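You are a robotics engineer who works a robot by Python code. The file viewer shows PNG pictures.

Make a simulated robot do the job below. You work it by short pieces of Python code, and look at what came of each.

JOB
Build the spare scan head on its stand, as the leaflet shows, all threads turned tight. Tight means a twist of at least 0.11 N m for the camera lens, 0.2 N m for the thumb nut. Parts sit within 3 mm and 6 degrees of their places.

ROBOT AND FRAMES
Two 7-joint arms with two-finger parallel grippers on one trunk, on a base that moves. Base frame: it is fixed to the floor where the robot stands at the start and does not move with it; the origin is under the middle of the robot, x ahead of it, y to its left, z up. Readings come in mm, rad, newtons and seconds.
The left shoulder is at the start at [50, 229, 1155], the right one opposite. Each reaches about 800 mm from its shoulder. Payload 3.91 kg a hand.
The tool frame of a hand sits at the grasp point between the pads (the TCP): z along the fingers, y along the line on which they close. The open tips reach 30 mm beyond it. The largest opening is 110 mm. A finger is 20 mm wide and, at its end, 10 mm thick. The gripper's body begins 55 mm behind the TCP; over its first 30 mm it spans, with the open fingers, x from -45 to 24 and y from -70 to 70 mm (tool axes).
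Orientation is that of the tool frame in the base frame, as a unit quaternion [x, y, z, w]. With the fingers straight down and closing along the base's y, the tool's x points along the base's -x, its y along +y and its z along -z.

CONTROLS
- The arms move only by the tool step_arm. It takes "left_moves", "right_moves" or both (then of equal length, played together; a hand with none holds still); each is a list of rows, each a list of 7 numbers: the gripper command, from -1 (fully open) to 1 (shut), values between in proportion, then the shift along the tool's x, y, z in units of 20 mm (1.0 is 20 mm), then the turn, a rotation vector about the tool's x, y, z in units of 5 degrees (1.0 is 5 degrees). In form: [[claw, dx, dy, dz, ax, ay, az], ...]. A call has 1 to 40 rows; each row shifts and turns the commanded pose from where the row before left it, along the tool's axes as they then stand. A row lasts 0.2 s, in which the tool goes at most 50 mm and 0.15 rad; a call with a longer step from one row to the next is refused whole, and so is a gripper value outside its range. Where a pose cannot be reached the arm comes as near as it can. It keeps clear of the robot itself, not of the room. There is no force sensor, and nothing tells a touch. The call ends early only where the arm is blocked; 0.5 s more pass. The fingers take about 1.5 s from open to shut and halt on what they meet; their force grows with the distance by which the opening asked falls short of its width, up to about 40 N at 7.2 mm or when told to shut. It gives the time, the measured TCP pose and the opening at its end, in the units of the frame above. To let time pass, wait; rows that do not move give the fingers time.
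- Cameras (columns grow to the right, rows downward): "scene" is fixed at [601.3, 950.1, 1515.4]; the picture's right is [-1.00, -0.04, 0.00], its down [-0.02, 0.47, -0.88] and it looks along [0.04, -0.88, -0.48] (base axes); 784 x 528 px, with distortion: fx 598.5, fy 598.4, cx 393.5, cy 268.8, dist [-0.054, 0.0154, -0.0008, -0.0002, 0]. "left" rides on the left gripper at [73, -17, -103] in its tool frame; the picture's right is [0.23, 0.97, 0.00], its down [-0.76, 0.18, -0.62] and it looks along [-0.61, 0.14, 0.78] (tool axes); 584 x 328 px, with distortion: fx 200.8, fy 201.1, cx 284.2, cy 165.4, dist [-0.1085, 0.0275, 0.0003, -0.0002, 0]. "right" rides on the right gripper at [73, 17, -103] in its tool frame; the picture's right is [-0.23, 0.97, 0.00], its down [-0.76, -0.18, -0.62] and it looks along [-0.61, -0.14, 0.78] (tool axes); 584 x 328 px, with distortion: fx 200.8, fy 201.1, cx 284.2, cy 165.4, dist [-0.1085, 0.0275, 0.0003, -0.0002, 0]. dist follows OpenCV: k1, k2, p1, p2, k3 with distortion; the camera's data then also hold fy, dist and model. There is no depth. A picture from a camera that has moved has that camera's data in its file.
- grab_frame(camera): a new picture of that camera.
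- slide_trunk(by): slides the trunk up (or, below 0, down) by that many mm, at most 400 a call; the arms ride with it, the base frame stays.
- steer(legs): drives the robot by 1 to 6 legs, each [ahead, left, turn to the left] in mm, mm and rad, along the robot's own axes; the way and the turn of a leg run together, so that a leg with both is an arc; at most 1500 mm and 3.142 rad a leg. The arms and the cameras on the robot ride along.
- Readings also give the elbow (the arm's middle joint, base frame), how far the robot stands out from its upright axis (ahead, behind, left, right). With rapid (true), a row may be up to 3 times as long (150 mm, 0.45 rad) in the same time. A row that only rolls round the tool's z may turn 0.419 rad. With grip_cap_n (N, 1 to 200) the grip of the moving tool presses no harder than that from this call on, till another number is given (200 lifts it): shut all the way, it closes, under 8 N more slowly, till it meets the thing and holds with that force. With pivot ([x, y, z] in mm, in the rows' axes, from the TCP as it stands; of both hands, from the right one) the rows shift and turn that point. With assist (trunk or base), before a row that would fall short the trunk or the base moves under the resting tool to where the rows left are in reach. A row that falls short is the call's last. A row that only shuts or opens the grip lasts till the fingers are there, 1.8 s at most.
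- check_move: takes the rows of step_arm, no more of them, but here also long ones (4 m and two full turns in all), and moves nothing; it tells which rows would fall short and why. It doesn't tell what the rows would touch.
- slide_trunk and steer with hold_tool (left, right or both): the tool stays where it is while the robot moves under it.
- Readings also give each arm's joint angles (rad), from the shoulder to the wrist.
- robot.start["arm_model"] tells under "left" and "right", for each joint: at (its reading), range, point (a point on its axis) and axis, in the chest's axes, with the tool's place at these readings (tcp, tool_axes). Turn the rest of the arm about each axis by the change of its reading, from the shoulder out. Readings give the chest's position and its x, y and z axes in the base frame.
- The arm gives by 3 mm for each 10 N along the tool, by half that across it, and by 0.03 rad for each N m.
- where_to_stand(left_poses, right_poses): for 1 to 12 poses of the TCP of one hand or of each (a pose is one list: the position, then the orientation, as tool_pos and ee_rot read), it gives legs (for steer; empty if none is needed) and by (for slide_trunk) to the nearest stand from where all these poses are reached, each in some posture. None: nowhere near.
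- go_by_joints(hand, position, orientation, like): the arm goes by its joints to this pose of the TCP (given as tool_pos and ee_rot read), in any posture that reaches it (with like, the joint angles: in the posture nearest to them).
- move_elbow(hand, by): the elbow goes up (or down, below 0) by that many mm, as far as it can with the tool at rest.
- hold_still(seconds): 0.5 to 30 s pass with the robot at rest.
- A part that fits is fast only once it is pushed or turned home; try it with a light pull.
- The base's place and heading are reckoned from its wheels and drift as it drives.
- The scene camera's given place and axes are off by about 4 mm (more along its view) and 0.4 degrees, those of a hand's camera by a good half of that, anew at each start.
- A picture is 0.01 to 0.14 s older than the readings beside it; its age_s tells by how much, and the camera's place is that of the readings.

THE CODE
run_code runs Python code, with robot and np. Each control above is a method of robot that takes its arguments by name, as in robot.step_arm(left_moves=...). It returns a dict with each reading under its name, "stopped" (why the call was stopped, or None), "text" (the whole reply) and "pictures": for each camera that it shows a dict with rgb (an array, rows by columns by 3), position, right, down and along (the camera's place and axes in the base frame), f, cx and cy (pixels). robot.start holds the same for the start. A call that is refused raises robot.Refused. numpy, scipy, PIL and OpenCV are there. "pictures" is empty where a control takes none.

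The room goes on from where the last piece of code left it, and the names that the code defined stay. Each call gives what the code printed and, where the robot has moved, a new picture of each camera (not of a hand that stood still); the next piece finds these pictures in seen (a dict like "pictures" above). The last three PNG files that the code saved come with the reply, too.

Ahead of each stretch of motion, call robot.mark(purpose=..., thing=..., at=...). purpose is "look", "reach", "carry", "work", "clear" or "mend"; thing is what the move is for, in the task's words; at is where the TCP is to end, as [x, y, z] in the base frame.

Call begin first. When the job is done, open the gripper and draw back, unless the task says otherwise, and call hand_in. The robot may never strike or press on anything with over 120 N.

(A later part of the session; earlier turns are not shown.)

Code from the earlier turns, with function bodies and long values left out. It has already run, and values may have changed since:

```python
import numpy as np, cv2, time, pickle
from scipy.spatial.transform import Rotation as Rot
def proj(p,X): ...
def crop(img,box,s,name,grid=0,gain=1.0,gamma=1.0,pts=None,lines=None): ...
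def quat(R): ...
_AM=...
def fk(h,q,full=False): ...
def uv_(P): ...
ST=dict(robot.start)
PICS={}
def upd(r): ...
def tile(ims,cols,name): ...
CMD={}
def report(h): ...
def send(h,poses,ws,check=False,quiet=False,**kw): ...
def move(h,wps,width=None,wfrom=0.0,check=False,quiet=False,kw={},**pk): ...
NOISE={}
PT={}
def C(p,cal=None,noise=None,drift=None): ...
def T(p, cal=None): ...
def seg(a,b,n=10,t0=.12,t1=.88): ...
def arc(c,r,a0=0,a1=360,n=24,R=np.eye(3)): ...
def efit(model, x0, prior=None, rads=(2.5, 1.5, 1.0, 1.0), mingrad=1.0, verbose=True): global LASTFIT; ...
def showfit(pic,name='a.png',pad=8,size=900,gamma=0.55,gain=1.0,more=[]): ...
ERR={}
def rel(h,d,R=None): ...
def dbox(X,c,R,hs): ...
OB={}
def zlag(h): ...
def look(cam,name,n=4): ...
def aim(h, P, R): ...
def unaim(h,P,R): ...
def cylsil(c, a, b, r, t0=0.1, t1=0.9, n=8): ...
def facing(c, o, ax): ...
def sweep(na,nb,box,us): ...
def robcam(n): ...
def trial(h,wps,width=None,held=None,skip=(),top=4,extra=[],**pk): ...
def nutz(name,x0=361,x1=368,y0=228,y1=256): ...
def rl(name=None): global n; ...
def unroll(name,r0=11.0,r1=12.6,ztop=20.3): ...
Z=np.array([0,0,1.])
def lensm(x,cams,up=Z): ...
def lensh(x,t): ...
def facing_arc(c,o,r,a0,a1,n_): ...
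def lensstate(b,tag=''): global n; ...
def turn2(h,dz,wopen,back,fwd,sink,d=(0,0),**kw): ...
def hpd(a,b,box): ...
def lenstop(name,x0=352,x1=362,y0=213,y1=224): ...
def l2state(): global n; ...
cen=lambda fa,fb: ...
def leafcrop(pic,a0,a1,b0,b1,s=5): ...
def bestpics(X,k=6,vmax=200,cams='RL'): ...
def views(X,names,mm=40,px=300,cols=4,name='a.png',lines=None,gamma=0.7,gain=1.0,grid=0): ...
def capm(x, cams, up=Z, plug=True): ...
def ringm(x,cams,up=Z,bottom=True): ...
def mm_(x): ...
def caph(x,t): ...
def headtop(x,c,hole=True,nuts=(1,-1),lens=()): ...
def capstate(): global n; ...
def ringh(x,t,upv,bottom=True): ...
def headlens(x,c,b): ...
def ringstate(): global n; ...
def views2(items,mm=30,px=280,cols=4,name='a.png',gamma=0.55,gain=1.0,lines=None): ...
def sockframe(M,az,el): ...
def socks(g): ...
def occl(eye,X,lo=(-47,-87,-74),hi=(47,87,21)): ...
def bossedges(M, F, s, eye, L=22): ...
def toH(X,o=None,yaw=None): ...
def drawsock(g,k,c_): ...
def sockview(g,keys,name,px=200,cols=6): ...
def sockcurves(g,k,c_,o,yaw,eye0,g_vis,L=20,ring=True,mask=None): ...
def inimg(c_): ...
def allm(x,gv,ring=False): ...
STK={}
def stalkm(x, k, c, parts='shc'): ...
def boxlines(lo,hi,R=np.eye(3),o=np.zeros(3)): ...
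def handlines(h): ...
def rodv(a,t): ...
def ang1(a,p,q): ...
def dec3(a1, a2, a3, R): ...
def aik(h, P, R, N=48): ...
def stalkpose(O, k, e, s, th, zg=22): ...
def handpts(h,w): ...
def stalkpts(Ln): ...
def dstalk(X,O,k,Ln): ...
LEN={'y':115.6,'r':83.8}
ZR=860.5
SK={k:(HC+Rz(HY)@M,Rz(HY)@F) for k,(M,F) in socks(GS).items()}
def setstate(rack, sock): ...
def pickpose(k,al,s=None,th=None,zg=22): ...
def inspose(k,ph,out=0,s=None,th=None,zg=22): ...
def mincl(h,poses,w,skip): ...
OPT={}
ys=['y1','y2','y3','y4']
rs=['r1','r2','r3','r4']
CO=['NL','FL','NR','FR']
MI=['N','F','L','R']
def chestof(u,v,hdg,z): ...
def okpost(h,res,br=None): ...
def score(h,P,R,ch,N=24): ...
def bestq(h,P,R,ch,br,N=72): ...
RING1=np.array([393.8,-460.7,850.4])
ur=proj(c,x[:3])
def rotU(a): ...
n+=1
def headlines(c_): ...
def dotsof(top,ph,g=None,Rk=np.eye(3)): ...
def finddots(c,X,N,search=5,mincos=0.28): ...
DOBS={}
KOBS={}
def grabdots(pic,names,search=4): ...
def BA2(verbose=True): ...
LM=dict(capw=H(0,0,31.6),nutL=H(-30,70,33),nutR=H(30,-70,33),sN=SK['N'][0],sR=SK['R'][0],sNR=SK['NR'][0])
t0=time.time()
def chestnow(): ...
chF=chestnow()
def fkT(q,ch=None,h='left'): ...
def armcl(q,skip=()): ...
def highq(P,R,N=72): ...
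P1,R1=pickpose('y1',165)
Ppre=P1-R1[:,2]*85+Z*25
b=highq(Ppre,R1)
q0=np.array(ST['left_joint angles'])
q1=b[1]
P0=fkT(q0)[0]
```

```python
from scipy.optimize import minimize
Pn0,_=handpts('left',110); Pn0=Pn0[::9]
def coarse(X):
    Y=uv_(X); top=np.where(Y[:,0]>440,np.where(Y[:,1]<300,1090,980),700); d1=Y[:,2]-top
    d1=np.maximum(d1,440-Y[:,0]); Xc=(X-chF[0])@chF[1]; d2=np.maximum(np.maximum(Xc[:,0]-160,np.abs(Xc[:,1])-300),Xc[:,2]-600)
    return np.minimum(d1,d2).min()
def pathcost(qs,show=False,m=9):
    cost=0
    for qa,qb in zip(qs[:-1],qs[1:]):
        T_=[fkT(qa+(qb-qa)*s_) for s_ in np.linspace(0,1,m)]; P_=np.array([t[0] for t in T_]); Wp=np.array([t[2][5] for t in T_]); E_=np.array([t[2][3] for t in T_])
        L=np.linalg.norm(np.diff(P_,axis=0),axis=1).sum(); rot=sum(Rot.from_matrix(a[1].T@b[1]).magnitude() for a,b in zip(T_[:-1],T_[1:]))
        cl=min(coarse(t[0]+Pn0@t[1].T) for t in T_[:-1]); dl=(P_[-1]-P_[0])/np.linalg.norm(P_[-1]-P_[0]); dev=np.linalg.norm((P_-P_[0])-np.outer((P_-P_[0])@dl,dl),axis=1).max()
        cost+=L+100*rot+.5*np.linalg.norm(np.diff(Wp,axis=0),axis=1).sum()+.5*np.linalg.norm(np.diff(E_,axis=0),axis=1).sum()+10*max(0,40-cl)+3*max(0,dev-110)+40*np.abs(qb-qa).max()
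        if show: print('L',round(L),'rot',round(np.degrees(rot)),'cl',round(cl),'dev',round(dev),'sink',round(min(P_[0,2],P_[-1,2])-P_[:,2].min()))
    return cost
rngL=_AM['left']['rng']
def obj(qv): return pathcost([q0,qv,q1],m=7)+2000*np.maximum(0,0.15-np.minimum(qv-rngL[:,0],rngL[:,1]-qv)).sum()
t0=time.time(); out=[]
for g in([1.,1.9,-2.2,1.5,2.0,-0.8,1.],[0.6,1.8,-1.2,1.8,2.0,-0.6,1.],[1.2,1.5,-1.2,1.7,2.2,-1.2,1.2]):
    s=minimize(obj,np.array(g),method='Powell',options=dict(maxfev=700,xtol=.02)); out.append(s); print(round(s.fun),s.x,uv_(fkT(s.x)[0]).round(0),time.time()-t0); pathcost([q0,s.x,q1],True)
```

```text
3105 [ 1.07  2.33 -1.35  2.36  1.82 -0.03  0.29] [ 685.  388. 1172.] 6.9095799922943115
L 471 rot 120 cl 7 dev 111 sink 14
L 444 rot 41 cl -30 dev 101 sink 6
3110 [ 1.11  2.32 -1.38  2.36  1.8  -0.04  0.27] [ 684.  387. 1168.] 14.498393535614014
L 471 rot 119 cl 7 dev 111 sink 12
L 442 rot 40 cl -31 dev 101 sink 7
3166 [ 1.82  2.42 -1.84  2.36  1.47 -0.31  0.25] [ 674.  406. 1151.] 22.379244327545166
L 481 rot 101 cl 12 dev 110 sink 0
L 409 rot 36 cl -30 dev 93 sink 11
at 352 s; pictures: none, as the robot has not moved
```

```python
def coarse(X):
    Y=uv_(X); d=[dbox(Y,np.array([678,162,960.]),np.eye(3),np.array([75,115,125])),dbox(Y,np.array([685,548,900.]),np.eye(3),np.array([170,80,77])),dbox(Y,np.array([790,0,800.]),np.eye(3),np.array([330,680,40])),OB['leaflet'](X)]
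    Xc=(X-chF[0])@chF[1]; d.append(np.maximum(np.maximum(Xc[:,0]-130,np.abs(Xc[:,1])-280),Xc[:,2]-600)+30)
    return min(x.min() for x in d)-45
Ppre=P1-R1[:,2]*100+Z*30; res=aik('left',chF[1].T@(Ppre-chF[0]),chF[1].T@R1,72); Q,Mg,E,Wc=res; kk=(Q[:,5]>0)&(Mg.min(1)>0.3)&(Q[:,2]<-0.5)&(Q[:,0]>-0.6); print(Q[kk]); Q1s=Q[kk]
t0=time.time(); out=[]
for q1 in Q1s[::max(1,len(Q1s)//3)]:
  for g in([1.1,2.3,-1.4,2.2,1.8,-0.2,.3],[1.5,1.8,-1.8,1.7,2.0,-0.8,1.]):
    s=minimize(obj,np.array(g),method='Powell',options=dict(maxfev=800,xtol=.02)); out.append((s.fun,s.x,q1)); print(round(s.fun),s.x,q1,uv_(fkT(s.x)[0]).round(0),round(time.time()-t0)); pathcost([q0,s.x,q1],True)
```

```text
[[ 0.18  1.89 -2.24  1.53  1.37  1.62  0.29]
 [ 0.02  1.86 -2.15  1.53  1.43  1.68  0.27]]
3339 [ 2.08  2.41 -2.03  2.36  1.28 -0.27  0.38] [ 0.18  1.89 -2.24  1.53  1.37  1.62  0.29] [ 694.  384. 1163.] 9
L 469 rot 103 cl 27 dev 109 sink 0
L 447 rot 41 cl -64 dev 98 sink 21
3409 [ 2.15  2.42 -1.97  2.3   1.3  -0.43  0.31] [ 0.18  1.89 -2.24  1.53  1.37  1.62  0.29] [ 701.  421. 1164.] 17
L 503 rot 100 cl 27 dev 112 sink 0
L 437 rot 36 cl -68 dev 102 sink 22
3395 [ 1.29  2.39 -1.46  2.36  1.85  0.26  1.11] [ 0.02  1.86 -2.15  1.53  1.43  1.68  0.27] [ 685.  419. 1255.] 26
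L 510 rot 144 cl 27 dev 129 sink 28
L 483 rot 90 cl -44 dev 110 sink 2
3355 [ 1.97  2.42 -1.86  2.36  1.35 -0.47  0.36] [ 0.02  1.86 -2.15  1.53  1.43  1.68  0.27] [ 679.  409. 1152.] 38
L 481 rot 94 cl 27 dev 107 sink 0
L 428 rot 33 cl -69 dev 103 sink 23
at 352 s; pictures: none, as the robot has not moved
```

```python
Ppre=P1-R1[:,2]*85+Z*10
def obj2(qv,show=False):
    P_,R_,_=fkT(qv); rem=np.linalg.norm(P_-Ppre)+100*Rot.from_matrix(R_.T@R1).magnitude()
    if show: print('   rest',round(np.linalg.norm(P_-Ppre)),round(np.degrees(Rot.from_matrix(R_.T@R1).magnitude())),'tool z',uv_(R_[:,2]))
    return pathcost([q0,qv],show,m=9)+20*max(0,30-coarse(P_+Pn0@R_.T))+1.2*rem+2000*np.maximum(0,0.25-np.minimum(qv-rngL[:,0],rngL[:,1]-qv)).sum()+3000*max(0,0.55-qv[5])
out=[]; t0=time.time()
for g in([1.1,2.2,-1.6,2.1,1.4,0.55,.3],[0.8,2.0,-1.8,1.5,1.0,0.6,.5],[1.6,2.2,-2.0,1.8,0.8,0.6,.5],[0.2,2.1,-1.0,1.8,1.5,0.6,.5]):
    s=minimize(obj2,np.array(g),method='Powell',options=dict(maxfev=1200,xtol=.01)); out.append((s.fun,s.x)); print(round(s.fun),s.x,uv_(fkT(s.x)[0]).round(0),round(time.time()-t0)); obj2(s.x,True)
```

```text
2127 [ 1.21  1.32 -1.25  2.26  1.16  0.55  1.36] [ 674.   65. 1320.] 7
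   rest 691 100 tool z [ 0.16 -0.84  0.52]
L 316 rot 130 cl 27 dev 112 sink 17
1938 [ 2.1   0.58 -2.31  2.08  1.38  0.55  1.25] [ 618. -117. 1197.] 15
   rest 786 87 tool z [-0.16 -0.99 -0.05]
L 259 rot 95 cl 27 dev 23 sink 0
1889 [ 2.12  0.64 -2.31  2.26  1.51  0.55  1.11] [ 567. -100. 1203.] 20
   rest 763 90 tool z [-0.2  -0.98 -0.02]
L 229 rot 95 cl 27 dev 11 sink 11
2129 [ 1.11  1.32 -1.12  2.26  0.87  0.55  1.28] [ 653.   63. 1317.] 28
   rest 684 93 tool z [ 0.05 -0.87  0.48]
L 330 rot 136 cl 27 dev 110 sink 13
at 352 s; pictures: none, as the robot has not moved
```

```python
def minq(P,R,N=96):
    res=aik('left',chF[1].T@(P-chF[0]),chF[1].T@R,N)
    if res is None: return None
    Q,Mg,E,Wc=res; m=np.minimum(Mg.min(1),Q[:,3]-0.3); k=okpost('left',res,-1)&(Q[:,4]>0)&(Q[:,2]<1.2)
    if not k.any(): return None
    i=np.where(k)[0][m[k].argmax()]; return round(float(m[i]),2),Q[i],uv_(chF[0]+chF[1]@E[i]).round(0)
for i,k in enumerate(ys+rs):
    setstate((ys+rs)[i:],CO if k[0]=='r' else [])
    for a in(105,120,135,150,165,180,195):
        if OPT[k][a][0]>=11:
            b=minq(*pickpose(k,a)); 
            if b and b[0]>0.0: print(k,a,*b,armcl(b[1],(k,)))
setstate(ys+rs,[])
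for k in CO+MI:
    for a in(-45,-30,-15,0,15,30,45):
        if OPT[k][a][0]>=15:
            b=minq(*inspose(k,a))
            if b and b[0]>0.25: print(k,a,*b)
```

```text
y1 120 0.28 [-0.85  1.05  0.61  0.7   2.53 -1.72 -2.18] [ 321.  520. 1134.] (121, 'table')
y1 135 0.38 [-0.76  0.72  1.09  1.01  2.09 -1.63 -1.83] [ 261.  477. 1074.] (117, 'table')
y1 150 0.39 [-0.76  0.52  1.2   1.26  2.   -1.42 -1.62] [ 222.  439. 1048.] (121, 'table')
y1 165 0.32 [-0.83  0.38  1.18  1.49  1.99 -1.12 -1.45] [ 183.  407. 1045.] (129, 'table')
y1 180 0.32 [-0.83  0.23  1.17  1.7   1.83 -0.86 -1.21] [ 162.  369. 1034.] (130, 'r1')
y1 195 0.42 [-0.73  0.08  1.19  1.87  1.44 -0.72 -0.87] [ 165.  320. 1006.] (110, 'r1')
y2 135 0.52 [-0.63  0.95  0.78  0.85  2.26 -1.48 -1.84] [ 326.  503. 1094.] (111, 'table')
y2 150 0.61 [-0.54  0.65  1.09  1.17  1.87 -1.37 -1.53] [ 288.  454. 1034.] (102, 'r1')
y2 165 0.64 [-0.51  0.46  1.18  1.43  1.67 -1.18 -1.29] [ 265.  410. 1001.] (86, 'r1')
y3 135 0.15 [ 0.01  1.05  0.49  0.45  1.99 -1.56 -1.87] [ 434.  491. 1095.] (78, 'r1')
y3 150 0.66 [-0.38  0.87  0.78  0.96  2.01 -1.2  -1.56] [ 353.  483. 1061.] (70, 'r1')
y3 165 0.87 [-0.28  0.59  1.03  1.27  1.54 -1.13 -1.24] [ 338.  426. 1000.] (35, 'r1')
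y4 150 0.2 [ 0.18  1.03  0.27  0.5   2.07 -1.2  -1.68] [ 459.  479. 1091.] (60, 'r1')
y4 165 0.68 [-0.21  0.92  0.52  0.98  1.98 -0.81 -1.32] [ 391.  481. 1062.] (41, 'r1')
r1 105 0.31 [-0.81  0.86  0.79  1.17  2.13 -1.7  -2.02] [ 283.  499. 1099.] (91, 'rack')
r1 120 0.38 [-0.77  0.64  0.98  1.33  1.99 -1.62 -1.8 ] [ 242.  461. 1061.] (96, 'rack')
r1 135 0.46 [-0.69  0.42  1.14  1.5   1.82 -1.55 -1.59] [ 219.  410. 1023.] (106, 'table')
r1 150 0.46 [-0.69  0.25  1.19  1.68  1.74 -1.37 -1.43] [ 194.  367. 1008.] (115, 'table')
r1 165 0.44 [-0.72  0.11  1.18  1.84  1.64 -1.15 -1.25] [ 171.  328. 1005.] (123, 'table')
r1 180 0.39 [-0.76 -0.01  1.12  2.    1.48 -0.88 -1.02] [ 151.  295. 1010.] (125, 'table')
r1 195 0.23 [-0.92 -0.01  0.91  2.13  1.11 -0.5  -0.5 ] [ 119.  303. 1043.] (122, 'table')
r2 105 0.43 [-0.55  1.16  0.3   0.92  2.42 -1.57 -2.09] [ 373.  519. 1129.] (91, 'rack')
r2 120 0.52 [-0.61  0.86  0.74  1.16  2.08 -1.49 -1.78] [ 313.  491. 1075.] (85, 'rack')
r2 135 0.58 [-0.57  0.61  0.95  1.38  1.84 -1.4  -1.53] [ 277.  446. 1029.] (81, 'rack')
r2 150 0.67 [-0.48  0.38  1.09  1.59  1.58 -1.34 -1.31] [264. 388. 986.] (85, 'rack')
r2 165 0.64 [-0.51  0.24  1.09  1.77  1.44 -1.12 -1.1 ] [239. 352. 977.] (90, 'rack')
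r2 180 0.55 [-0.56  0.15  1.01  1.93  1.22 -0.87 -0.8 ] [215. 328. 978.] (93, 'rack')
r2 195 0.46 [-0.58  0.08  0.91  2.05  0.79 -0.71 -0.34] [203. 308. 977.] (70, 's_NL')
r3 120 0.55 [-0.2   1.05  0.3   0.85  2.17 -1.45 -1.82] [ 404.  496. 1090.] (85, 'rack')
r3 135 0.76 [-0.39  0.85  0.65  1.16  1.96 -1.25 -1.54] [ 349.  478. 1053.] (81, 'rack')
r3 150 0.81 [-0.34  0.58  0.87  1.41  1.59 -1.18 -1.26] [ 323.  426. 1000.] (81, 'rack')
r3 165 0.81 [-0.35  0.42  0.91  1.61  1.34 -1.02 -0.99] [303. 387. 976.] (77, 'rack')
r3 180 0.74 [-0.41  0.35  0.83  1.78  1.05 -0.79 -0.6 ] [279. 373. 973.] (72, 's_NL')
r3 195 0.62 [-0.34  0.23  0.8   1.89  0.58 -0.76 -0.2 ] [284. 332. 954.] (29, 's_NL')
r4 135 0.46 [ 0.11  0.97  0.23  0.76  1.98 -1.25 -1.62] [ 448.  472. 1073.] (81, 'rack')
r4 150 0.82 [-0.2   0.91  0.4   1.12  1.92 -0.9  -1.32] [ 392.  477. 1057.] (81, 'rack')
r4 165 1.0 [-0.13  0.6   0.69  1.36  1.31 -0.91 -0.95] [377. 414. 992.] (70, 's_NL')
r4 180 0.93 [-0.22  0.56  0.61  1.54  0.97 -0.69 -0.45] [353. 410. 987.] (52, 's_NL')
r4 195 0.87 [-0.19  0.49  0.55  1.65  0.43 -0.69  0.11] [353. 389. 974.] (15, 's_NL')
NL -45 0.49 [ 1.62  1.89 -2.07  1.97  2.35 -1.15  2.51] [ 345.  540. 1227.]
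NL -30 0.36 [ 1.59  1.98 -1.97  2.15  2.07 -1.03  2.64] [ 317.  539. 1231.]
FL -15 0.37 [ 1.69  0.92 -2.12  1.09  2.19 -1.64  1.15] [ 602.  409. 1254.]
FL 0 0.54 [ 1.67  1.1  -2.    1.26  2.16 -1.47  1.08] [ 565.  452. 1248.]
FL 15 0.68 [ 1.47  1.27 -1.72  1.39  2.14 -1.33  0.96] [ 525.  485. 1226.]
FL 30 0.75 [ 0.67  1.34 -0.82  1.46  2.09 -1.26  0.81] [ 483.  503. 1182.]
FL 45 0.77 [ 0.09  1.22 -0.14  1.48  2.09 -1.23  0.61] [ 448.  504. 1133.]
NR 0 0.38 [ 1.77  0.18 -2.03  2.13  1.44 -1.58 -0.16] [ 652.  191. 1293.]
NR 15 0.46 [ 1.84  0.07 -2.11  1.94  1.73 -1.53 -0.42] [ 642.  161. 1314.]
NR 30 0.38 [ 1.82 -0.02 -2.17  1.73  1.95 -1.61 -0.67] [ 636.  133. 1306.]
FR -30 0.29 [ 1.69 -0.04 -2.26  1.    1.82 -1.72  0.51] [ 640.  127. 1266.]
FR -15 0.33 [ 1.69  0.05 -2.19  0.97  1.93 -1.68  0.33] [ 648.  155. 1266.]
FR 0 0.35 [ 1.69  0.1  -2.22  0.88  2.15 -1.65  0.1 ] [ 651.  168. 1265.]
FR 15 0.31 [ 1.64  0.11 -2.23  0.72  2.35 -1.7  -0.14] [ 653.  173. 1249.]
N 0 0.29 [-0.86  2.21  0.74  2.22  2.02 -1.23 -1.9 ] [ 560.  425. 1357.]
N 15 0.33 [ 1.83  0.91 -1.88  2.19  1.85 -1.64 -1.82] [ 598.  408. 1286.]
N 30 0.36 [ 2.02  0.67 -2.14  2.16  1.9  -1.6  -1.9 ] [ 618.  348. 1340.]
N 45 0.34 [ 2.02  0.48 -2.2   2.13  1.89 -1.67 -1.95] [ 631.  292. 1354.]
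F -30 0.42 [ 1.97  0.63 -2.15  1.8   1.55 -1.57  1.66] [ 627.  334. 1331.]
F -15 0.53 [ 1.93  0.82 -2.03  1.92  1.45 -1.47  1.49] [ 607.  386. 1310.]
F 0 0.53 [ 1.69  1.03 -1.72  1.98  1.38 -1.42  1.23] [ 582.  434. 1259.]
F 15 0.52 [ 1.11  1.11 -1.03  1.99  1.35 -1.46  0.9 ] [ 552.  457. 1181.]
F 30 0.58 [ 0.8   1.12 -0.69  1.93  1.48 -1.38  0.57] [ 527.  467. 1150.]
F 45 0.69 [ 0.66  1.12 -0.54  1.83  1.7  -1.32  0.23] [ 514.  471. 1136.]
L -30 0.31 [-0.84  2.23  0.5   1.75  2.13 -1.52  2.62] [ 561.  423. 1359.]
L -15 0.37 [-0.72  2.19  0.45  1.95  1.94 -1.4   2.62] [ 541.  436. 1370.]
L 0 0.37 [-0.56  2.19  0.32  2.13  1.74 -1.25  2.63] [ 520.  444. 1387.]
R -15 0.33 [ 1.42  0.83 -1.42  2.18  1.28 -1.44  0.19] [ 616.  385. 1211.]
R 0 0.49 [ 1.37  0.82 -1.33  2.02  1.52 -1.47 -0.14] [ 616.  382. 1200.]
R 15 0.68 [ 1.69  0.77 -1.74  1.83  1.92 -1.32 -0.48] [ 625.  368. 1266.]
R 30 0.62 [ 1.79  0.65 -1.93  1.62  2.22 -1.38 -0.83] [ 636.  336. 1289.]
R 45 0.44 [ 1.77  0.51 -2.01  1.39  2.41 -1.56 -1.11] [ 648.  295. 1287.]
at 352 s; pictures: none, as the robot has not moved
```

```python
def coarse(X):
    Y=uv_(X); d=[dbox(Y,np.array([678,162,960.]),np.eye(3),np.array([75,115,125])),dbox(Y,np.array([685,548,900.]),np.eye(3),np.array([170,80,77])),dbox(Y,np.array([790,0,800.]),np.eye(3),np.array([330,680,40])),OB['leaflet'](X)]
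    Xc=(X-chF[0])@chF[1]; d.append(np.maximum(np.maximum(Xc[:,0]-130,np.abs(Xc[:,1])-280),Xc[:,2]-600)+20)
    return min(x.min() for x in d)
def legcost(qa,qb,m=7,show=False,need=65):
    T_=[fkT(qa+(qb-qa)*s_) for s_ in np.linspace(0,1,m)]; P_=np.array([t[0] for t in T_]); E_=np.array([t[2][3] for t in T_])
    L=np.linalg.norm(np.diff(P_,axis=0),axis=1).sum(); rot=sum(np.arccos(np.clip((np.trace(a[1].T@b[1])-1)/2,-1,1)) for a,b in zip(T_[:-1],T_[1:]))
    cl=min(coarse(t[0]+Pn0@t[1].T) for t in T_[1:]); dl=(P_[-1]-P_[0])/np.linalg.norm(P_[-1]-P_[0]); dev=np.linalg.norm((P_-P_[0])-np.outer((P_-P_[0])@dl,dl),axis=1).max(); sink=min(P_[0,2],P_[-1,2])-P_[:,2].min()
    if show: print('   L',round(L),'rot',round(np.degrees(rot)),'cl',round(cl),'dev',round(dev),'sink',round(sink),'elbow path',round(np.linalg.norm(np.diff(E_,axis=0),axis=1).sum()))
    return L+80*rot+.3*np.linalg.norm(np.diff(E_,axis=0),axis=1).sum()+30*max(0,need-cl)+3*max(0,dev-120)+10*max(0,sink-25)+30*np.abs(qb-qa).max()
def lim(q_,m=.2): return 3000*np.maximum(0,m-np.minimum(q_-rngL[:,0],rngL[:,1]-q_)).sum()
def obj3(x,show=False):
    qv,qe=x[:7],x[7:]; P_,R_,pts=fkT(qe); rem=np.linalg.norm(P_-Ppre)+80*Rot.from_matrix(R_.T@R1).magnitude()
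    if show: print('   via',uv_(fkT(qv)[0]).round(0),uv_(fkT(qv)[2][3]).round(0),'end',uv_(P_).round(0),uv_(pts[3]).round(0),'rest',round(np.linalg.norm(P_-Ppre)),round(np.degrees(Rot.from_matrix(R_.T@R1).magnitude())))
    return legcost(q0,qv,show=show)+legcost(qv,qe,show=show)+1.1*rem+lim(qv)+lim(qe)+2000*max(0,.7-qe[5])+500*max(0,qe[2]+0.9)
out=[]; t0=time.time()
for g in([0.2,1.0,0.0,2.0,1.5,-1.0,0.0, 0,1.8,-1.3,1.8,1.6,1.0,0.1],[0.6,1.6,-0.5,2.1,1.9,-0.8,0.3, 0,1.9,-1.5,1.8,1.6,1.0,0.1],[-0.4,0.5,0.6,2.0,1.5,-0.8,-0.5, -0.3,1.7,-1.2,1.8,1.8,1.0,0.]):
    s=minimize(obj3,np.array(g),method='Powell',options=dict(maxfev=2500,xtol=.02)); out.append((s.fun,s.x)); print(round(s.fun),s.x,round(time.time()-t0)); obj3(s.x,True)
```

```text
1560 [ 1.57  1.66 -1.02  2.3   1.82 -0.91  0.64  0.95  1.69 -1.34  1.86  1.49  0.96  0.25] 19
   via [ 696.  196. 1282.] [ 414.  533. 1251.] end [ 815.  360. 1241.] [ 413.  533. 1254.] rest 519 62
   L 237 rot 75 cl 85 dev 36 sink 7 elbow path 348
   L 258 rot 70 cl 65 dev 67 sink 0 elbow path 3
1450 [ 1.91  1.73 -1.54  2.17  1.75 -1.04  0.29  0.99  1.82 -1.57  1.89  1.22  0.81  0.35] 48
   via [ 730.  271. 1206.] [ 397.  537. 1232.] end [ 779.  377. 1145.] [ 377.  538. 1272.] rest 439 42
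   L 327 rot 60 cl 94 dev 47 sink 0 elbow path 364
   L 188 rot 58 cl 66 dev 57 sink 0 elbow path 48
1385 [ 0.56  1.81 -0.19  2.28  1.9  -1.03  0.83  0.61  2.31 -1.5   2.09  0.9   0.74  0.96] 67
   via [ 688.  223. 1218.] [ 402.  528. 1310.] end [ 650.  436. 1113.] [ 301.  492. 1401.] rest 302 22
   L 253 rot 81 cl 75 dev 29 sink 0 elbow path 434
   L 324 rot 43 cl 65 dev 95 sink 0 elbow path 143
at 352 s; pictures: none, as the robot has not moved
```

```python
xv=sorted(out,key=lambda o:o[0])[0][1]; qv,qe=xv[:7],xv[7:]
def gojoints(q_):
    P_,R_,_=fkT(q_); P_,R_=aim('none',P_,R_)
    r=upd(robot.go_by_joints(hand='left',position=[float(x) for x in P_],orientation=[float(x) for x in quat(R_)],like=[float(x) for x in q_]))
    CMD['left']=(P_,R_); report('left'); return r
robot.mark(purpose='reach',thing='long marker stalk',at=[float(x) for x in aim('none',P1,R1)[0]])
r=gojoints(qv); print(qv)
n+=1; pl_=look('left',f'L{n}',3); print(n,grabdots(pl_['name'],list(STK)))
chF=chestnow(); legcost(np.array(ST['left_joint angles']),qe,m=15,show=True)
```

```text
left t=355.5 P=[ 722.5  -28.6 1219.1] err=[0.07 0.97 0.76] rot_err(deg,tool)=[0.2  0.03 0.01] fk-cmd=[-0.17  0.77 -0.66] w=109.9 q=[ 0.59  1.8  -0.21  2.28  1.89 -1.04  0.83] elbow=[562.1, 358.8, 1306.3] chest=[234.8, -60.5, 1240.9] stopped=None
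[ 0.56  1.81 -0.19  2.28  1.9  -1.03  0.83]
115 {'y1': 0, 'r1': 0, 'y2': 0, 'r2': 0, 'y3': 0, 'r3': 0, 'y4': 2, 'r4': 6}
   L 324 rot 44 cl 65 dev 95 sink 0 elbow path 145
at 356 s; pictures: scene, left
```

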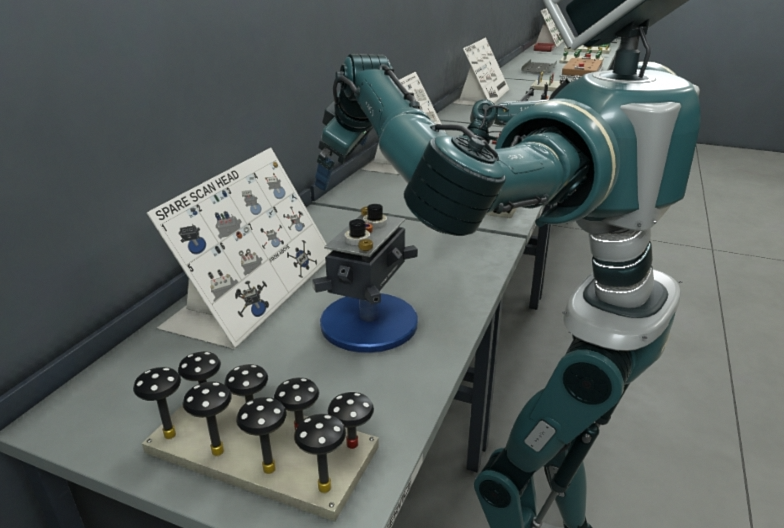

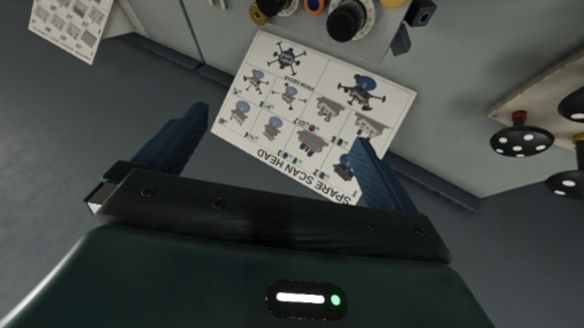

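```python
r=gojoints(qe); print(qe)
n+=1; pl_=look('left',f'L{n}',3); print(n,grabdots(pl_['name'],list(STK)))
chF=chestnow()
crop(PICS['L115'],(230,0,460,70),5,'a.png',gamma=.6,lines=headlines(C('L115')),grid=10)
crop(pl_,(0,0,584,328),2,'b.png',gamma=.6,lines=headlines(C(pl_)),pts=list(DOBS[pl_['name']].values()) or None)
```

```text
left t=358.4 P=[ 762.4  183.4 1114.6] err=[-0.3  -0.21  0.81] rot_err(deg,tool)=[-0.07  0.11  0.16] fk-cmd=[-0.98  0.07 -0.22] w=109.9 q=[ 0.61  2.31 -1.5   2.1   0.89  0.74  0.96] elbow=[458.1, 357.9, 1398.6] chest=[234.9, -60.5, 1241.0] stopped=None
[ 0.61  2.31 -1.5   2.09  0.9   0.74  0.96]
116 {'y1': 0, 'r1': 0, 'y2': 0, 'r2': 0, 'y3': 0, 'r3': 4, 'y4': 4, 'r4': 4}
at 358 s; pictures: scene, left, a.png, b.png
```

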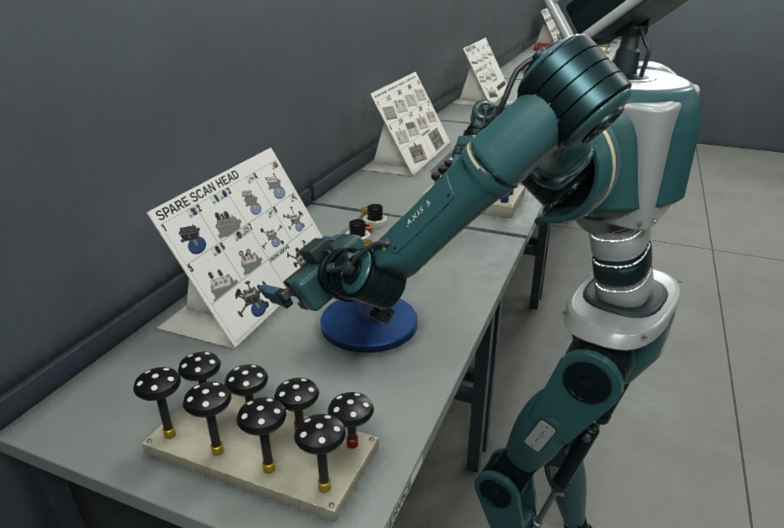

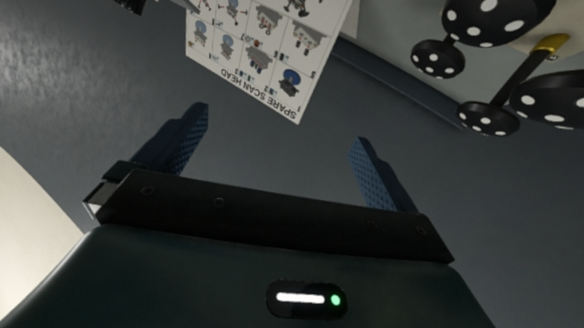

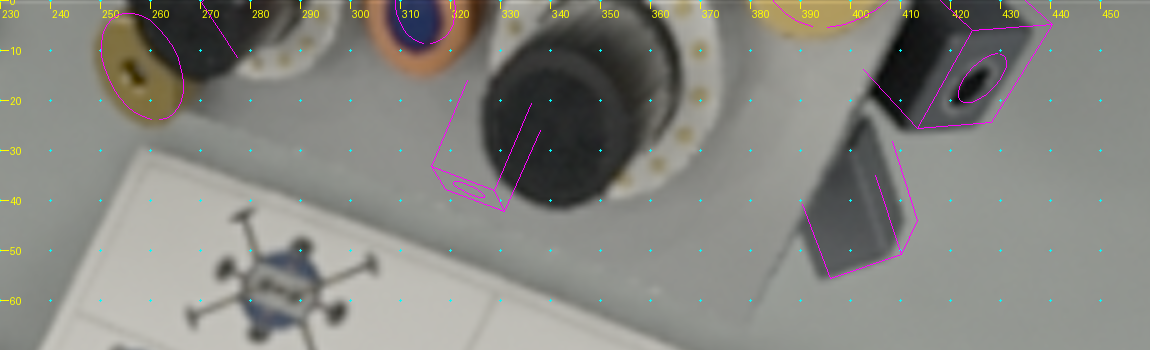

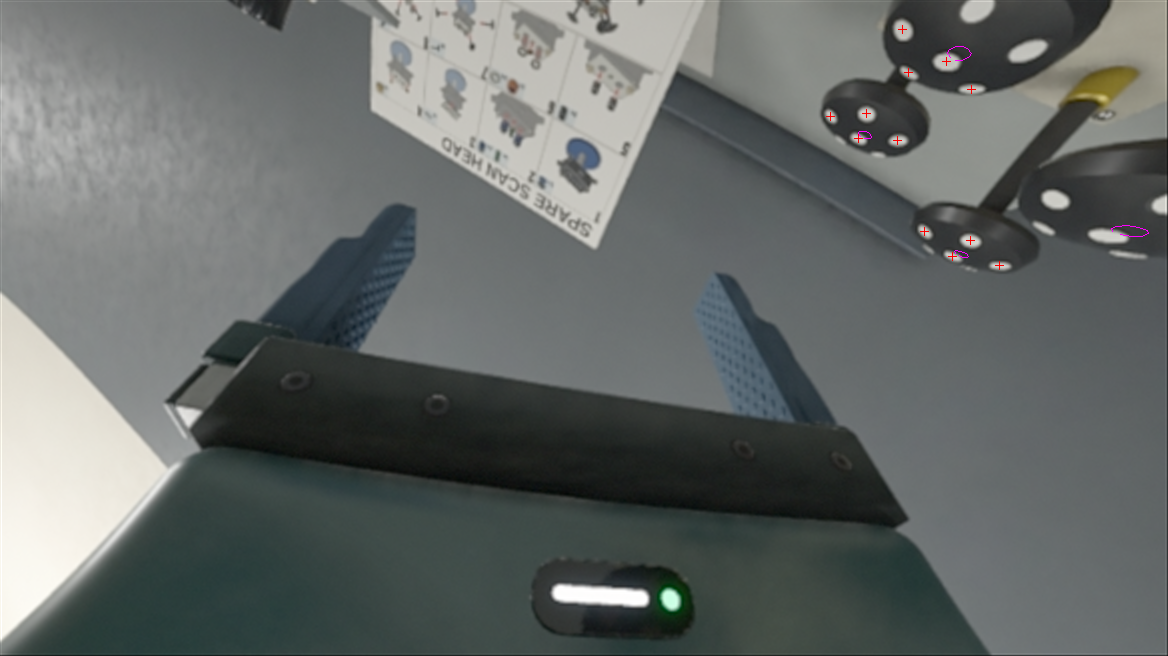

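```python
LM['sL']=SK['L'][0]
KOBS['L115']=[(LM['nutR'],(256.6,15.0),.5),(LM['sL'],(424.8,16.8),.3)]
BA2(); print(NOISE['L116'],NOISE['L115'],NOISE['L114'],NOISE['R114'])
for k in('L115','L116'): print(grabdots(k,list(STK),3))
BA2(); print(NOISE['L116'],NOISE['L115'],NOISE['L114'],NOISE['R114'])
crop(pl_,(400,0,584,150),5,'b.png',gamma=.6,lines=headlines(C(pl_)),pts=list(DOBS[pl_['name']].values()))
```

```text
left [-1.07  0.96  2.52 -0.11 -0.06 -0.22] +- [0.45 0.42 0.54 0.09 0.09 0.1 ] drift [1.53 5.5  0.82] [1.36 9.49 1.38] +- [0.51 0.59 0.12] dots [22.67  3.92]
y1 [549.7 591.9 976. ] 35; r1 [550.5 501.7 944.1] 35; y2 [639.7 592.4 976.1] 35; r2 [640.3 502.3 944.1] 35; y3 [729.6 593.1 976.1] 35; r3 [730.3 502.8 944.2] 35; y4 [819.5 593.6 976. ] 35; r4 [820.3 503.5 944. ] 35
L106 n31 0.19; L114 n42 0.11; L115 n10 0.43; L116 n12 0.14; R106 n1 0.10; R109 n2 0.25; R114 n2 0.19; R13 n17 0.10; R63 n27 0.09; R64 n28 0.08; R65 n20 0.09; S104 n48 0.07
[-0.86  1.43 -1.68  0.14  0.31  0.19] [-0.43  0.82  0.05  0.18  0.01  0.16] [ 0.03  0.01 -0.32  0.07 -0.01  0.1 ] [ 0.11 -0.04 -0.12 -0.03  0.02 -0.03]
{'y1': 0, 'r1': 0, 'y2': 0, 'r2': 0, 'y3': 0, 'r3': 0, 'y4': 2, 'r4': 6}
{'y1': 0, 'r1': 0, 'y2': 0, 'r2': 0, 'y3': 2, 'r3': 5, 'y4': 4, 'r4': 4}
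left [-1.08  0.74  2.64 -0.24  0.01 -0.12] +- [0.43 0.39 0.52 0.08 0.08 0.08] drift [1.55 5.55 0.88] [ 0.95 10.22  1.64] +- [0.48 0.47 0.09] dots [22.69  3.93]
y1 [549.6 592.  976.2] 35; r1 [550.4 501.8 944.2] 35; y2 [639.6 592.5 976.2] 35; r2 [640.2 502.4 944.2] 35; y3 [729.5 593.2 976.2] 35; r3 [730.2 502.9 944.3] 35; y4 [819.4 593.8 976.2] 35; r4 [820.2 503.7 944.1] 35
L106 n31 0.19; L114 n42 0.11; L115 n10 0.37; L116 n15 0.09; R106 n1 0.21; R109 n2 0.24; R114 n2 0.19; R13 n17 0.09; R63 n27 0.09; R64 n28 0.08; R65 n20 0.09; S104 n48 0.07
[-0.27  0.31 -1.77  0.01  0.14 -0.01] [-0.03 -0.18 -0.16  0.06 -0.03 -0.03] [ 0.13 -0.02 -0.32 -0.05 -0.   -0.05] [ 0.15 -0.09 -0.15 -0.03  0.03 -0.05]
at 358 s; pictures: b.png
```

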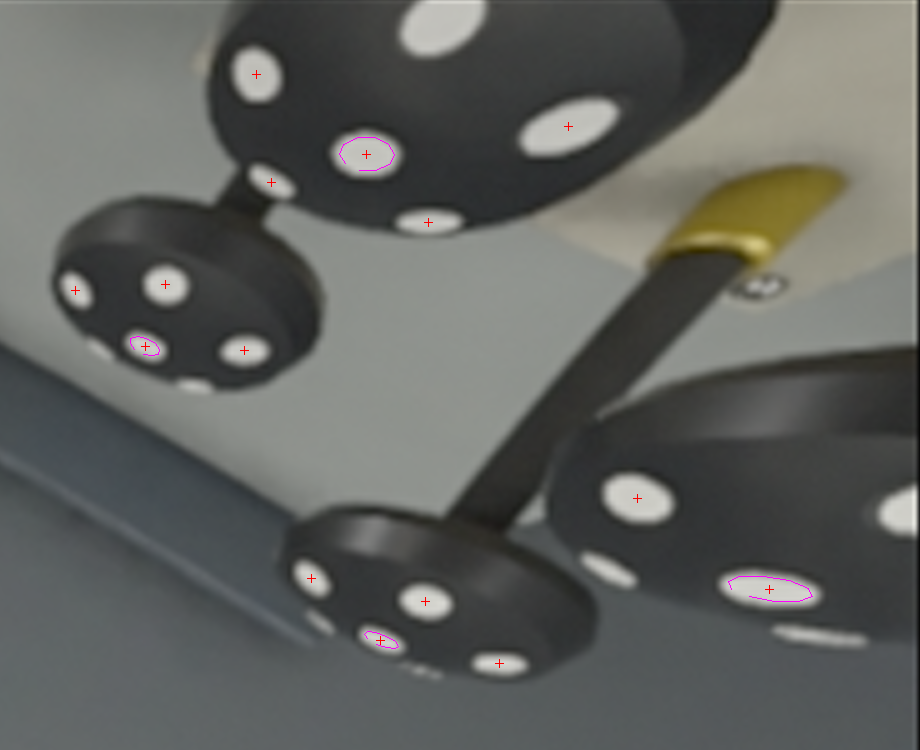

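```python
setstate(ys+rs,[]); ERR['left']=(np.zeros(3),np.eye(3))
P1,R1=pickpose('y1',165); Ppre=P1-R1[:,2]*55
wps=[aim('left',P1-R1[:,2]*105+Z*45,R1),aim('left',Ppre,R1)]
ok=trial('left',wps+[aim('left',P1,R1)],36,top=6,blend=20)
if ok:
    robot.mark(purpose='reach',thing='long marker stalk',at=[float(x) for x in aim('left',P1,R1)[0]])
    move('left',wps,36,blend=20)
    n+=1; p=look('left',f'L{n}',3); q=look('scene',f'S{n}',4); c=C(p); print(n,c['P']-Ppre,uv_(unaim('none',np.array(ST['left_elbow']),np.eye(3))[0]))
    def stalklines(c_,O,k,Ln):
        F=facing(c_,O,k); L=[arc(O,8.4,n=30,R=F),arc(O+k*14,8.4,n=30,R=F),arc(O+k*(Ln-16.5),33,n=60,R=F),arc(O+k*(Ln-9),33,n=60,R=F)]+[x[1] for x in cylsil(c_,O+k*14,O+k*(Ln-16.5),6.2,0,1)]
        return [proj(c_,l) for l in L]
    crop(p,(150,0,420,240),4,'a.png',gamma=.55,grid=10,lines=sum([stalklines(c,np.r_[STK[k][:2],ZR],Z,LEN[k[0]]) for k in('y1','y2','r2')],[]))
```

```text
clearance: [('y1', (11.7, 11, 'tip')), ('r1', (29.5, 11, 'finger')), ('rack', (33.6, 11, 'tip')), ('table', (54.0, 11, 'tip')), ('y2', (63.5, 11, 'tip')), ('r2', (73.5, 11, 'tip'))]
11 rows: every row is in reach
left t=360.9 P=[673.6 405.3 941.1] err=[ 1.62  1.08 -0.36] rot_err(deg,tool)=[ 0.12 -0.22 -0.11] fk-cmd=[ 0.38  1.77 -0.98] w=35.7 q=[ 1.11  2.11 -2.48  1.47  0.85  1.09  0.47] elbow=[445.4, 400.9, 1294.3] chest=[234.8, -60.5, 1241.0] stopped=None
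117 [ 1.25  1.43 -1.11] [ 273.25  524.95 1294.3 ]
at 361 s; pictures: scene, left, a.png
```

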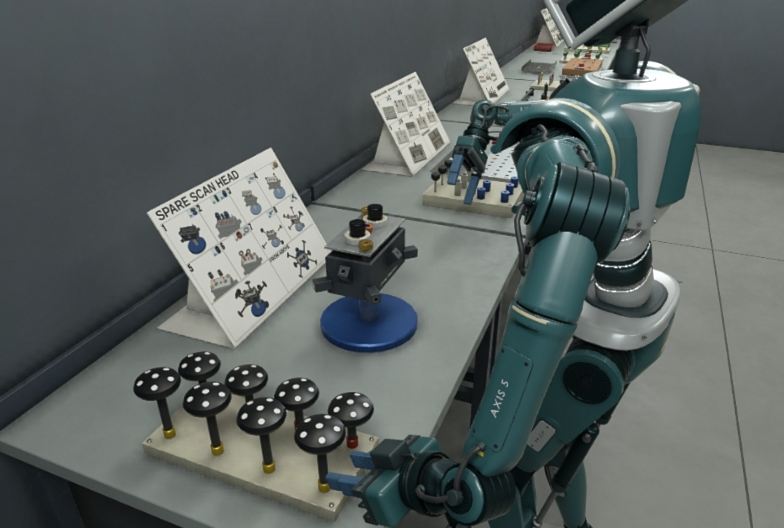

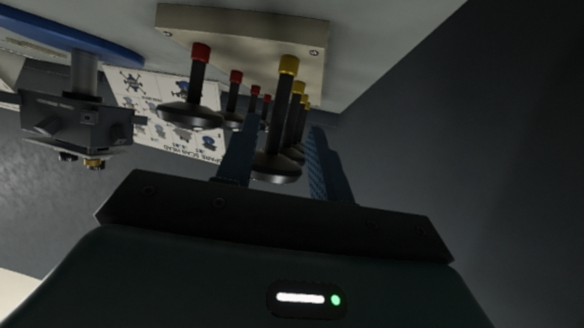

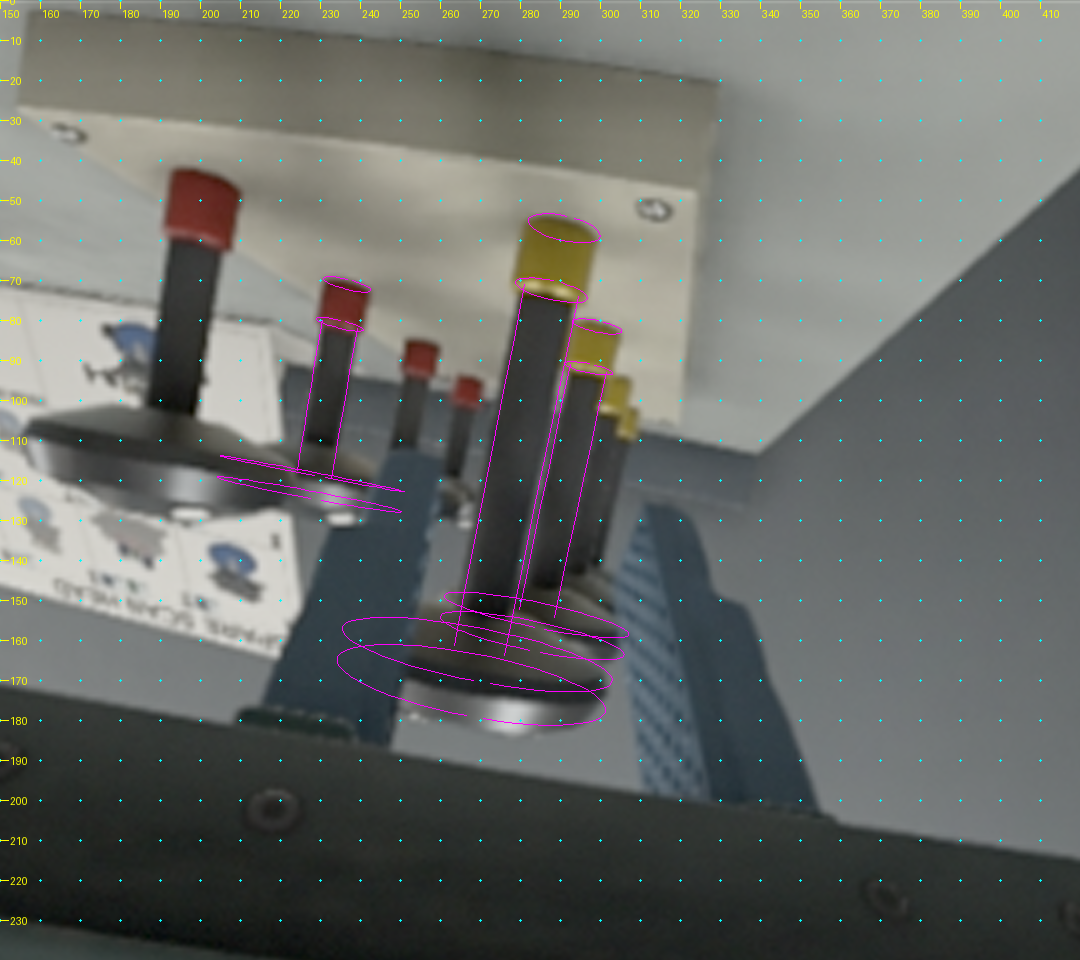

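```python
SG=np.array([8.4,14.5,6.2])  # collar radius, collar height, shaft radius
def stalkcur(c_,O,k,sg,s1=45,collar=True,bottom=True):
    F=facing(c_,O,k); out=cylsil(c_,O+k*(sg[1]+3),O+k*s1,sg[2],0,1,n=8)
    if collar:
        out+=cylsil(c_,O,O+k*sg[1],sg[0],.2,.8,n=5)+[(c_,arc(O+k*sg[1],(sg[0]+sg[2])/2*0+sg[2],-45,45,6,F))]
        if bottom: out+=[(c_,arc(O,sg[0],-50,50,7,F))]
    return out
def rackm(x,p,items,sg=None):
    c_=C(p,noise=x[:6]); out=[]
    for k,s1 in items: out+=stalkcur(c_,np.r_[STK[k][:2],ZR+x[9]],Z,x[6:9],s1)
    return out
x=efit(lambda x:rackm(x,p,[('y1',80),('r1',40),('r2',40)]),np.r_[np.zeros(6),SG,0],prior=[1,1,1,.15,.15,.15,.5,2,.5,1],rads=(2,1.5,1)); showfit(p['name'],'a.png',size=1000)
```

```text
fit [ 0.64  1.4  -0.18 -0.14  0.17 -0.37  8.63 15.71  6.48  0.18] sd [0.23 0.14 0.73 0.05 0.08 0.06 0.05 0.1  0.05 0.73]
  per-curve mean/rms/used [(0.08, 0.13, 8), (0.04, 0.22, 8), (-0.2, 0.08, 5), (0.08, 0.09, 5), (0.03, 0.08, 6), (0.01, 0.14, 7), (-0.1, 0.12, 8), (0.05, 0.08, 8), (0.01, 0.1, 5), (-0.0, 0.08, 5), (0.06, 0.05, 6), (-0.01, 0.16, 7), (-0.01, 0.08, 8), (-0.21, 0.26, 8), (0.2, 0.04, 5), (-0.01, 0.04, 5), (-0.18, 0.05, 6), (0.11, 0.12, 7)]
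at 361 s; pictures: a.png
```

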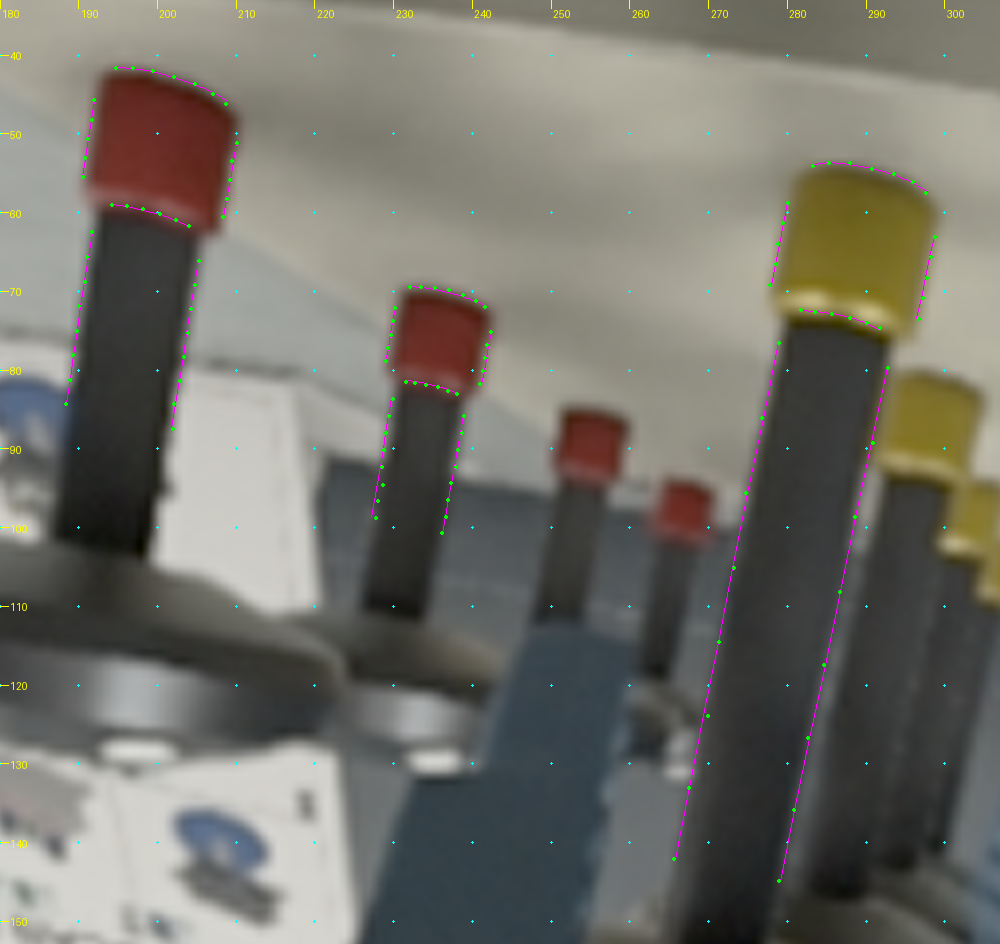

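```python
SG=np.array([8.6,15.7,6.45]); NOISE[p['name']]=x[:6].copy(); c=C(p); ZR=860.6
def tocmd(d): return aim('none',d,np.eye(3))[0]-aim('none',np.zeros(3),np.eye(3))[0]
def corr(c,Pt,Rt=None,h='left'):
    # command that takes the hand from its pose in picture c to the true pose Pt (orientation kept unless given)
    Rn=CMD[h][1] if Rt is None else CMD[h][1]@c['R'].T@Rt
    return CMD[h][0]+tocmd(Pt-c['P']),Rn
print(c['P']-Ppre,np.degrees(Rot.from_matrix(R1.T@c['R']).as_rotvec()))
g=corr(c,P1); move('left',[(g[0]-g[1][:,2]*30,g[1]),g],36,v=22,blend=8)
n+=1; p=look('left',f'L{n}',3); q=look('scene',f'S{n}',4); print(n)
x=efit(lambda x:rackm(np.r_[x,SG,0],p,[('y1',85),('r1',40),('r2',40)]),NOISE[f'L{n-1}'],prior=[1,1,1,.15,.15,.15],rads=(3,2,1.5,1)); showfit(p['name'],'a.png',size=900,pad=30)
NOISE[p['name']]=x.copy(); c=C(p); O1=np.r_[STK['y1'][:2],ZR]; print('in tool',c['R'].T@(O1+Z*46-c['P']),c['R'].T@Z)
```

```text
[ 1.86  2.85 -1.29] [ 0.51 -0.17 -0.09]
left t=362.2 P=[710.9 373.2 917.1] err=[ 1.28  0.68 -0.68] rot_err(deg,tool)=[ 0.12 -0.22 -0.11] fk-cmd=[ 0.41  1.1  -1.14] w=35.7 q=[ 1.18  2.03 -2.48  1.49  0.92  0.97  0.43] elbow=[467.9, 401.3, 1274.7] chest=[234.9, -60.4, 1241.0] stopped=None
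118
fit [ 0.74  1.61 -0.64 -0.05  0.2  -0.43] sd [0.18 0.12 0.07 0.04 0.06 0.05]
  per-curve mean/rms/used [(0.08, 0.21, 6), (0.29, 0.41, 7), (-0.31, 0.08, 5), (0.29, 0.12, 5), (0.09, 0.14, 6), (0.0, 0.18, 7), (-0.51, 0.07, 7), (0.3, 0.13, 7), (-0.3, 0.04, 5), (0.1, 0.1, 5), (-0.03, 0.1, 6), (0.07, 0.15, 7), (0.14, 0.2, 8), (-0.11, 0.18, 8), (-0.0, 0.1, 5), (-0.0, 0.06, 5), (-0.12, 0.14, 6), (0.09, 0.1, 7)]
in tool [-0.12  1.12 21.01] [-0.89 -0.   -0.45]
at 362 s; pictures: scene, left, a.png
```

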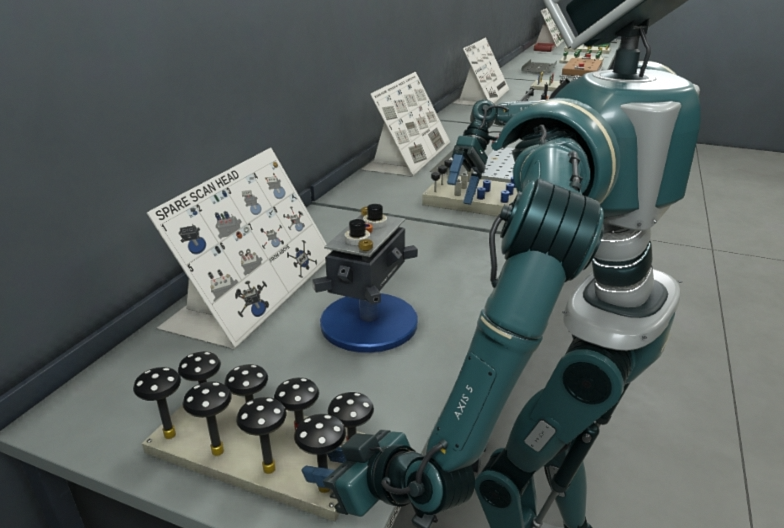

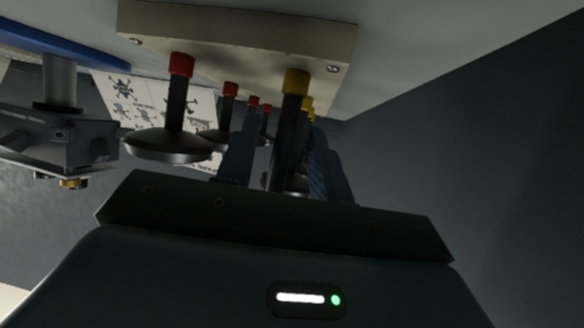

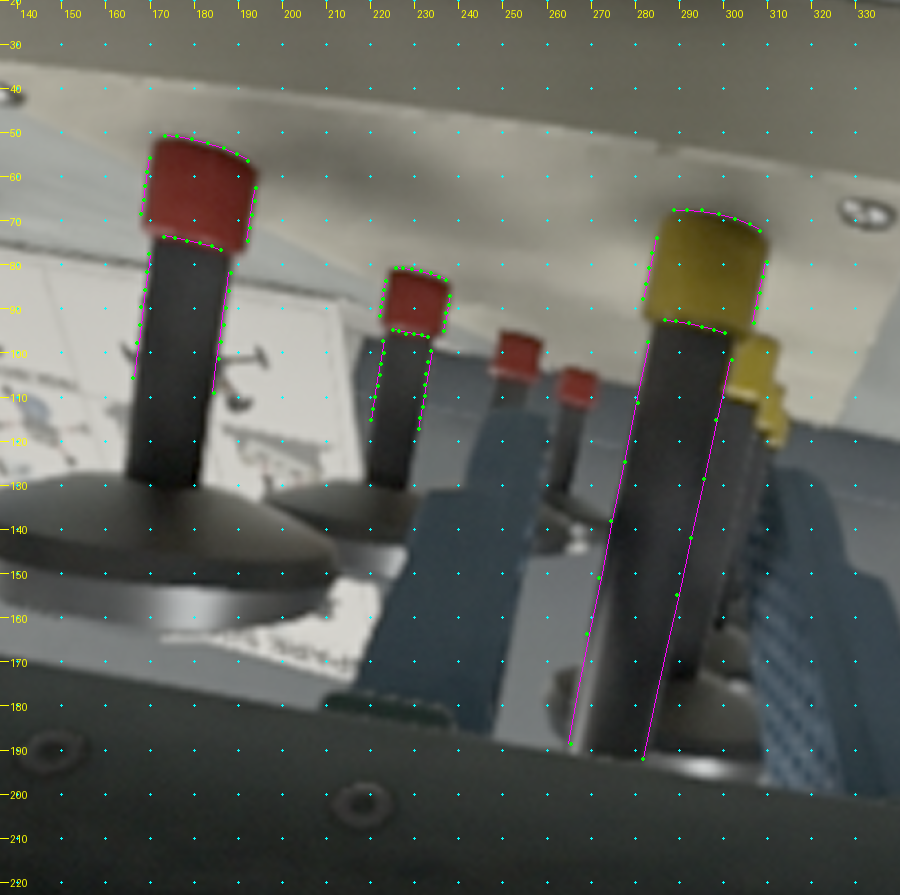

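```python
s=rel('left',CMD['left'][1]@[0,1.1,0]); send('left',[s,s],[36,0],grip_cap_n=200)
n+=1; pg=look('left',f'L{n}',3); tg=T(pg); print(n)
robot.mark(purpose='carry',thing='long marker stalk',at=[float(x) for x in aim('left',*inspose('NR',30))[0]])
free0=zlag('left')
ps=[rel('left',[0,0,z]) for z in(3,8,16,25,32)]; send('left',ps,[0]*len(ps)); print(zlag('left')-free0)
n+=1; p=look('left',f'L{n}',3); q=look('scene',f'S{n}',4); print(n)
tile([crop(P_,(255,30,335,130),7,None,gamma=.55,grid=10) for P_ in(pg,p)],2,'a.png')
```

```text
left t=363.0 P=[710.9 373.5 917.3] err=[ 0.64  0.09 -0.48] rot_err(deg,tool)=[ 0.03 -0.19 -0.06] fk-cmd=[-0.46  0.36 -1.23] w=12.5 q=[ 1.18  2.03 -2.48  1.49  0.92  0.97  0.43] elbow=[467.9, 401.3, 1274.7] chest=[234.9, -60.4, 1241.0] stopped=None
119
left t=364.4 P=[710.5 372.8 949.8] err=[ 0.24 -0.61  0.02] rot_err(deg,tool)=[ 0.15 -0.13 -0.13] fk-cmd=[-0.03  0.39 -0.23] w=12.5 q=[ 1.05  2.11 -2.32  1.57  0.87  0.94  0.49] elbow=[455.8, 396.9, 1301.3] chest=[234.9, -60.4, 1240.9] stopped=None
[ 0.02 -0.34  0.75]
120
at 364 s; pictures: scene, left, a.png
```

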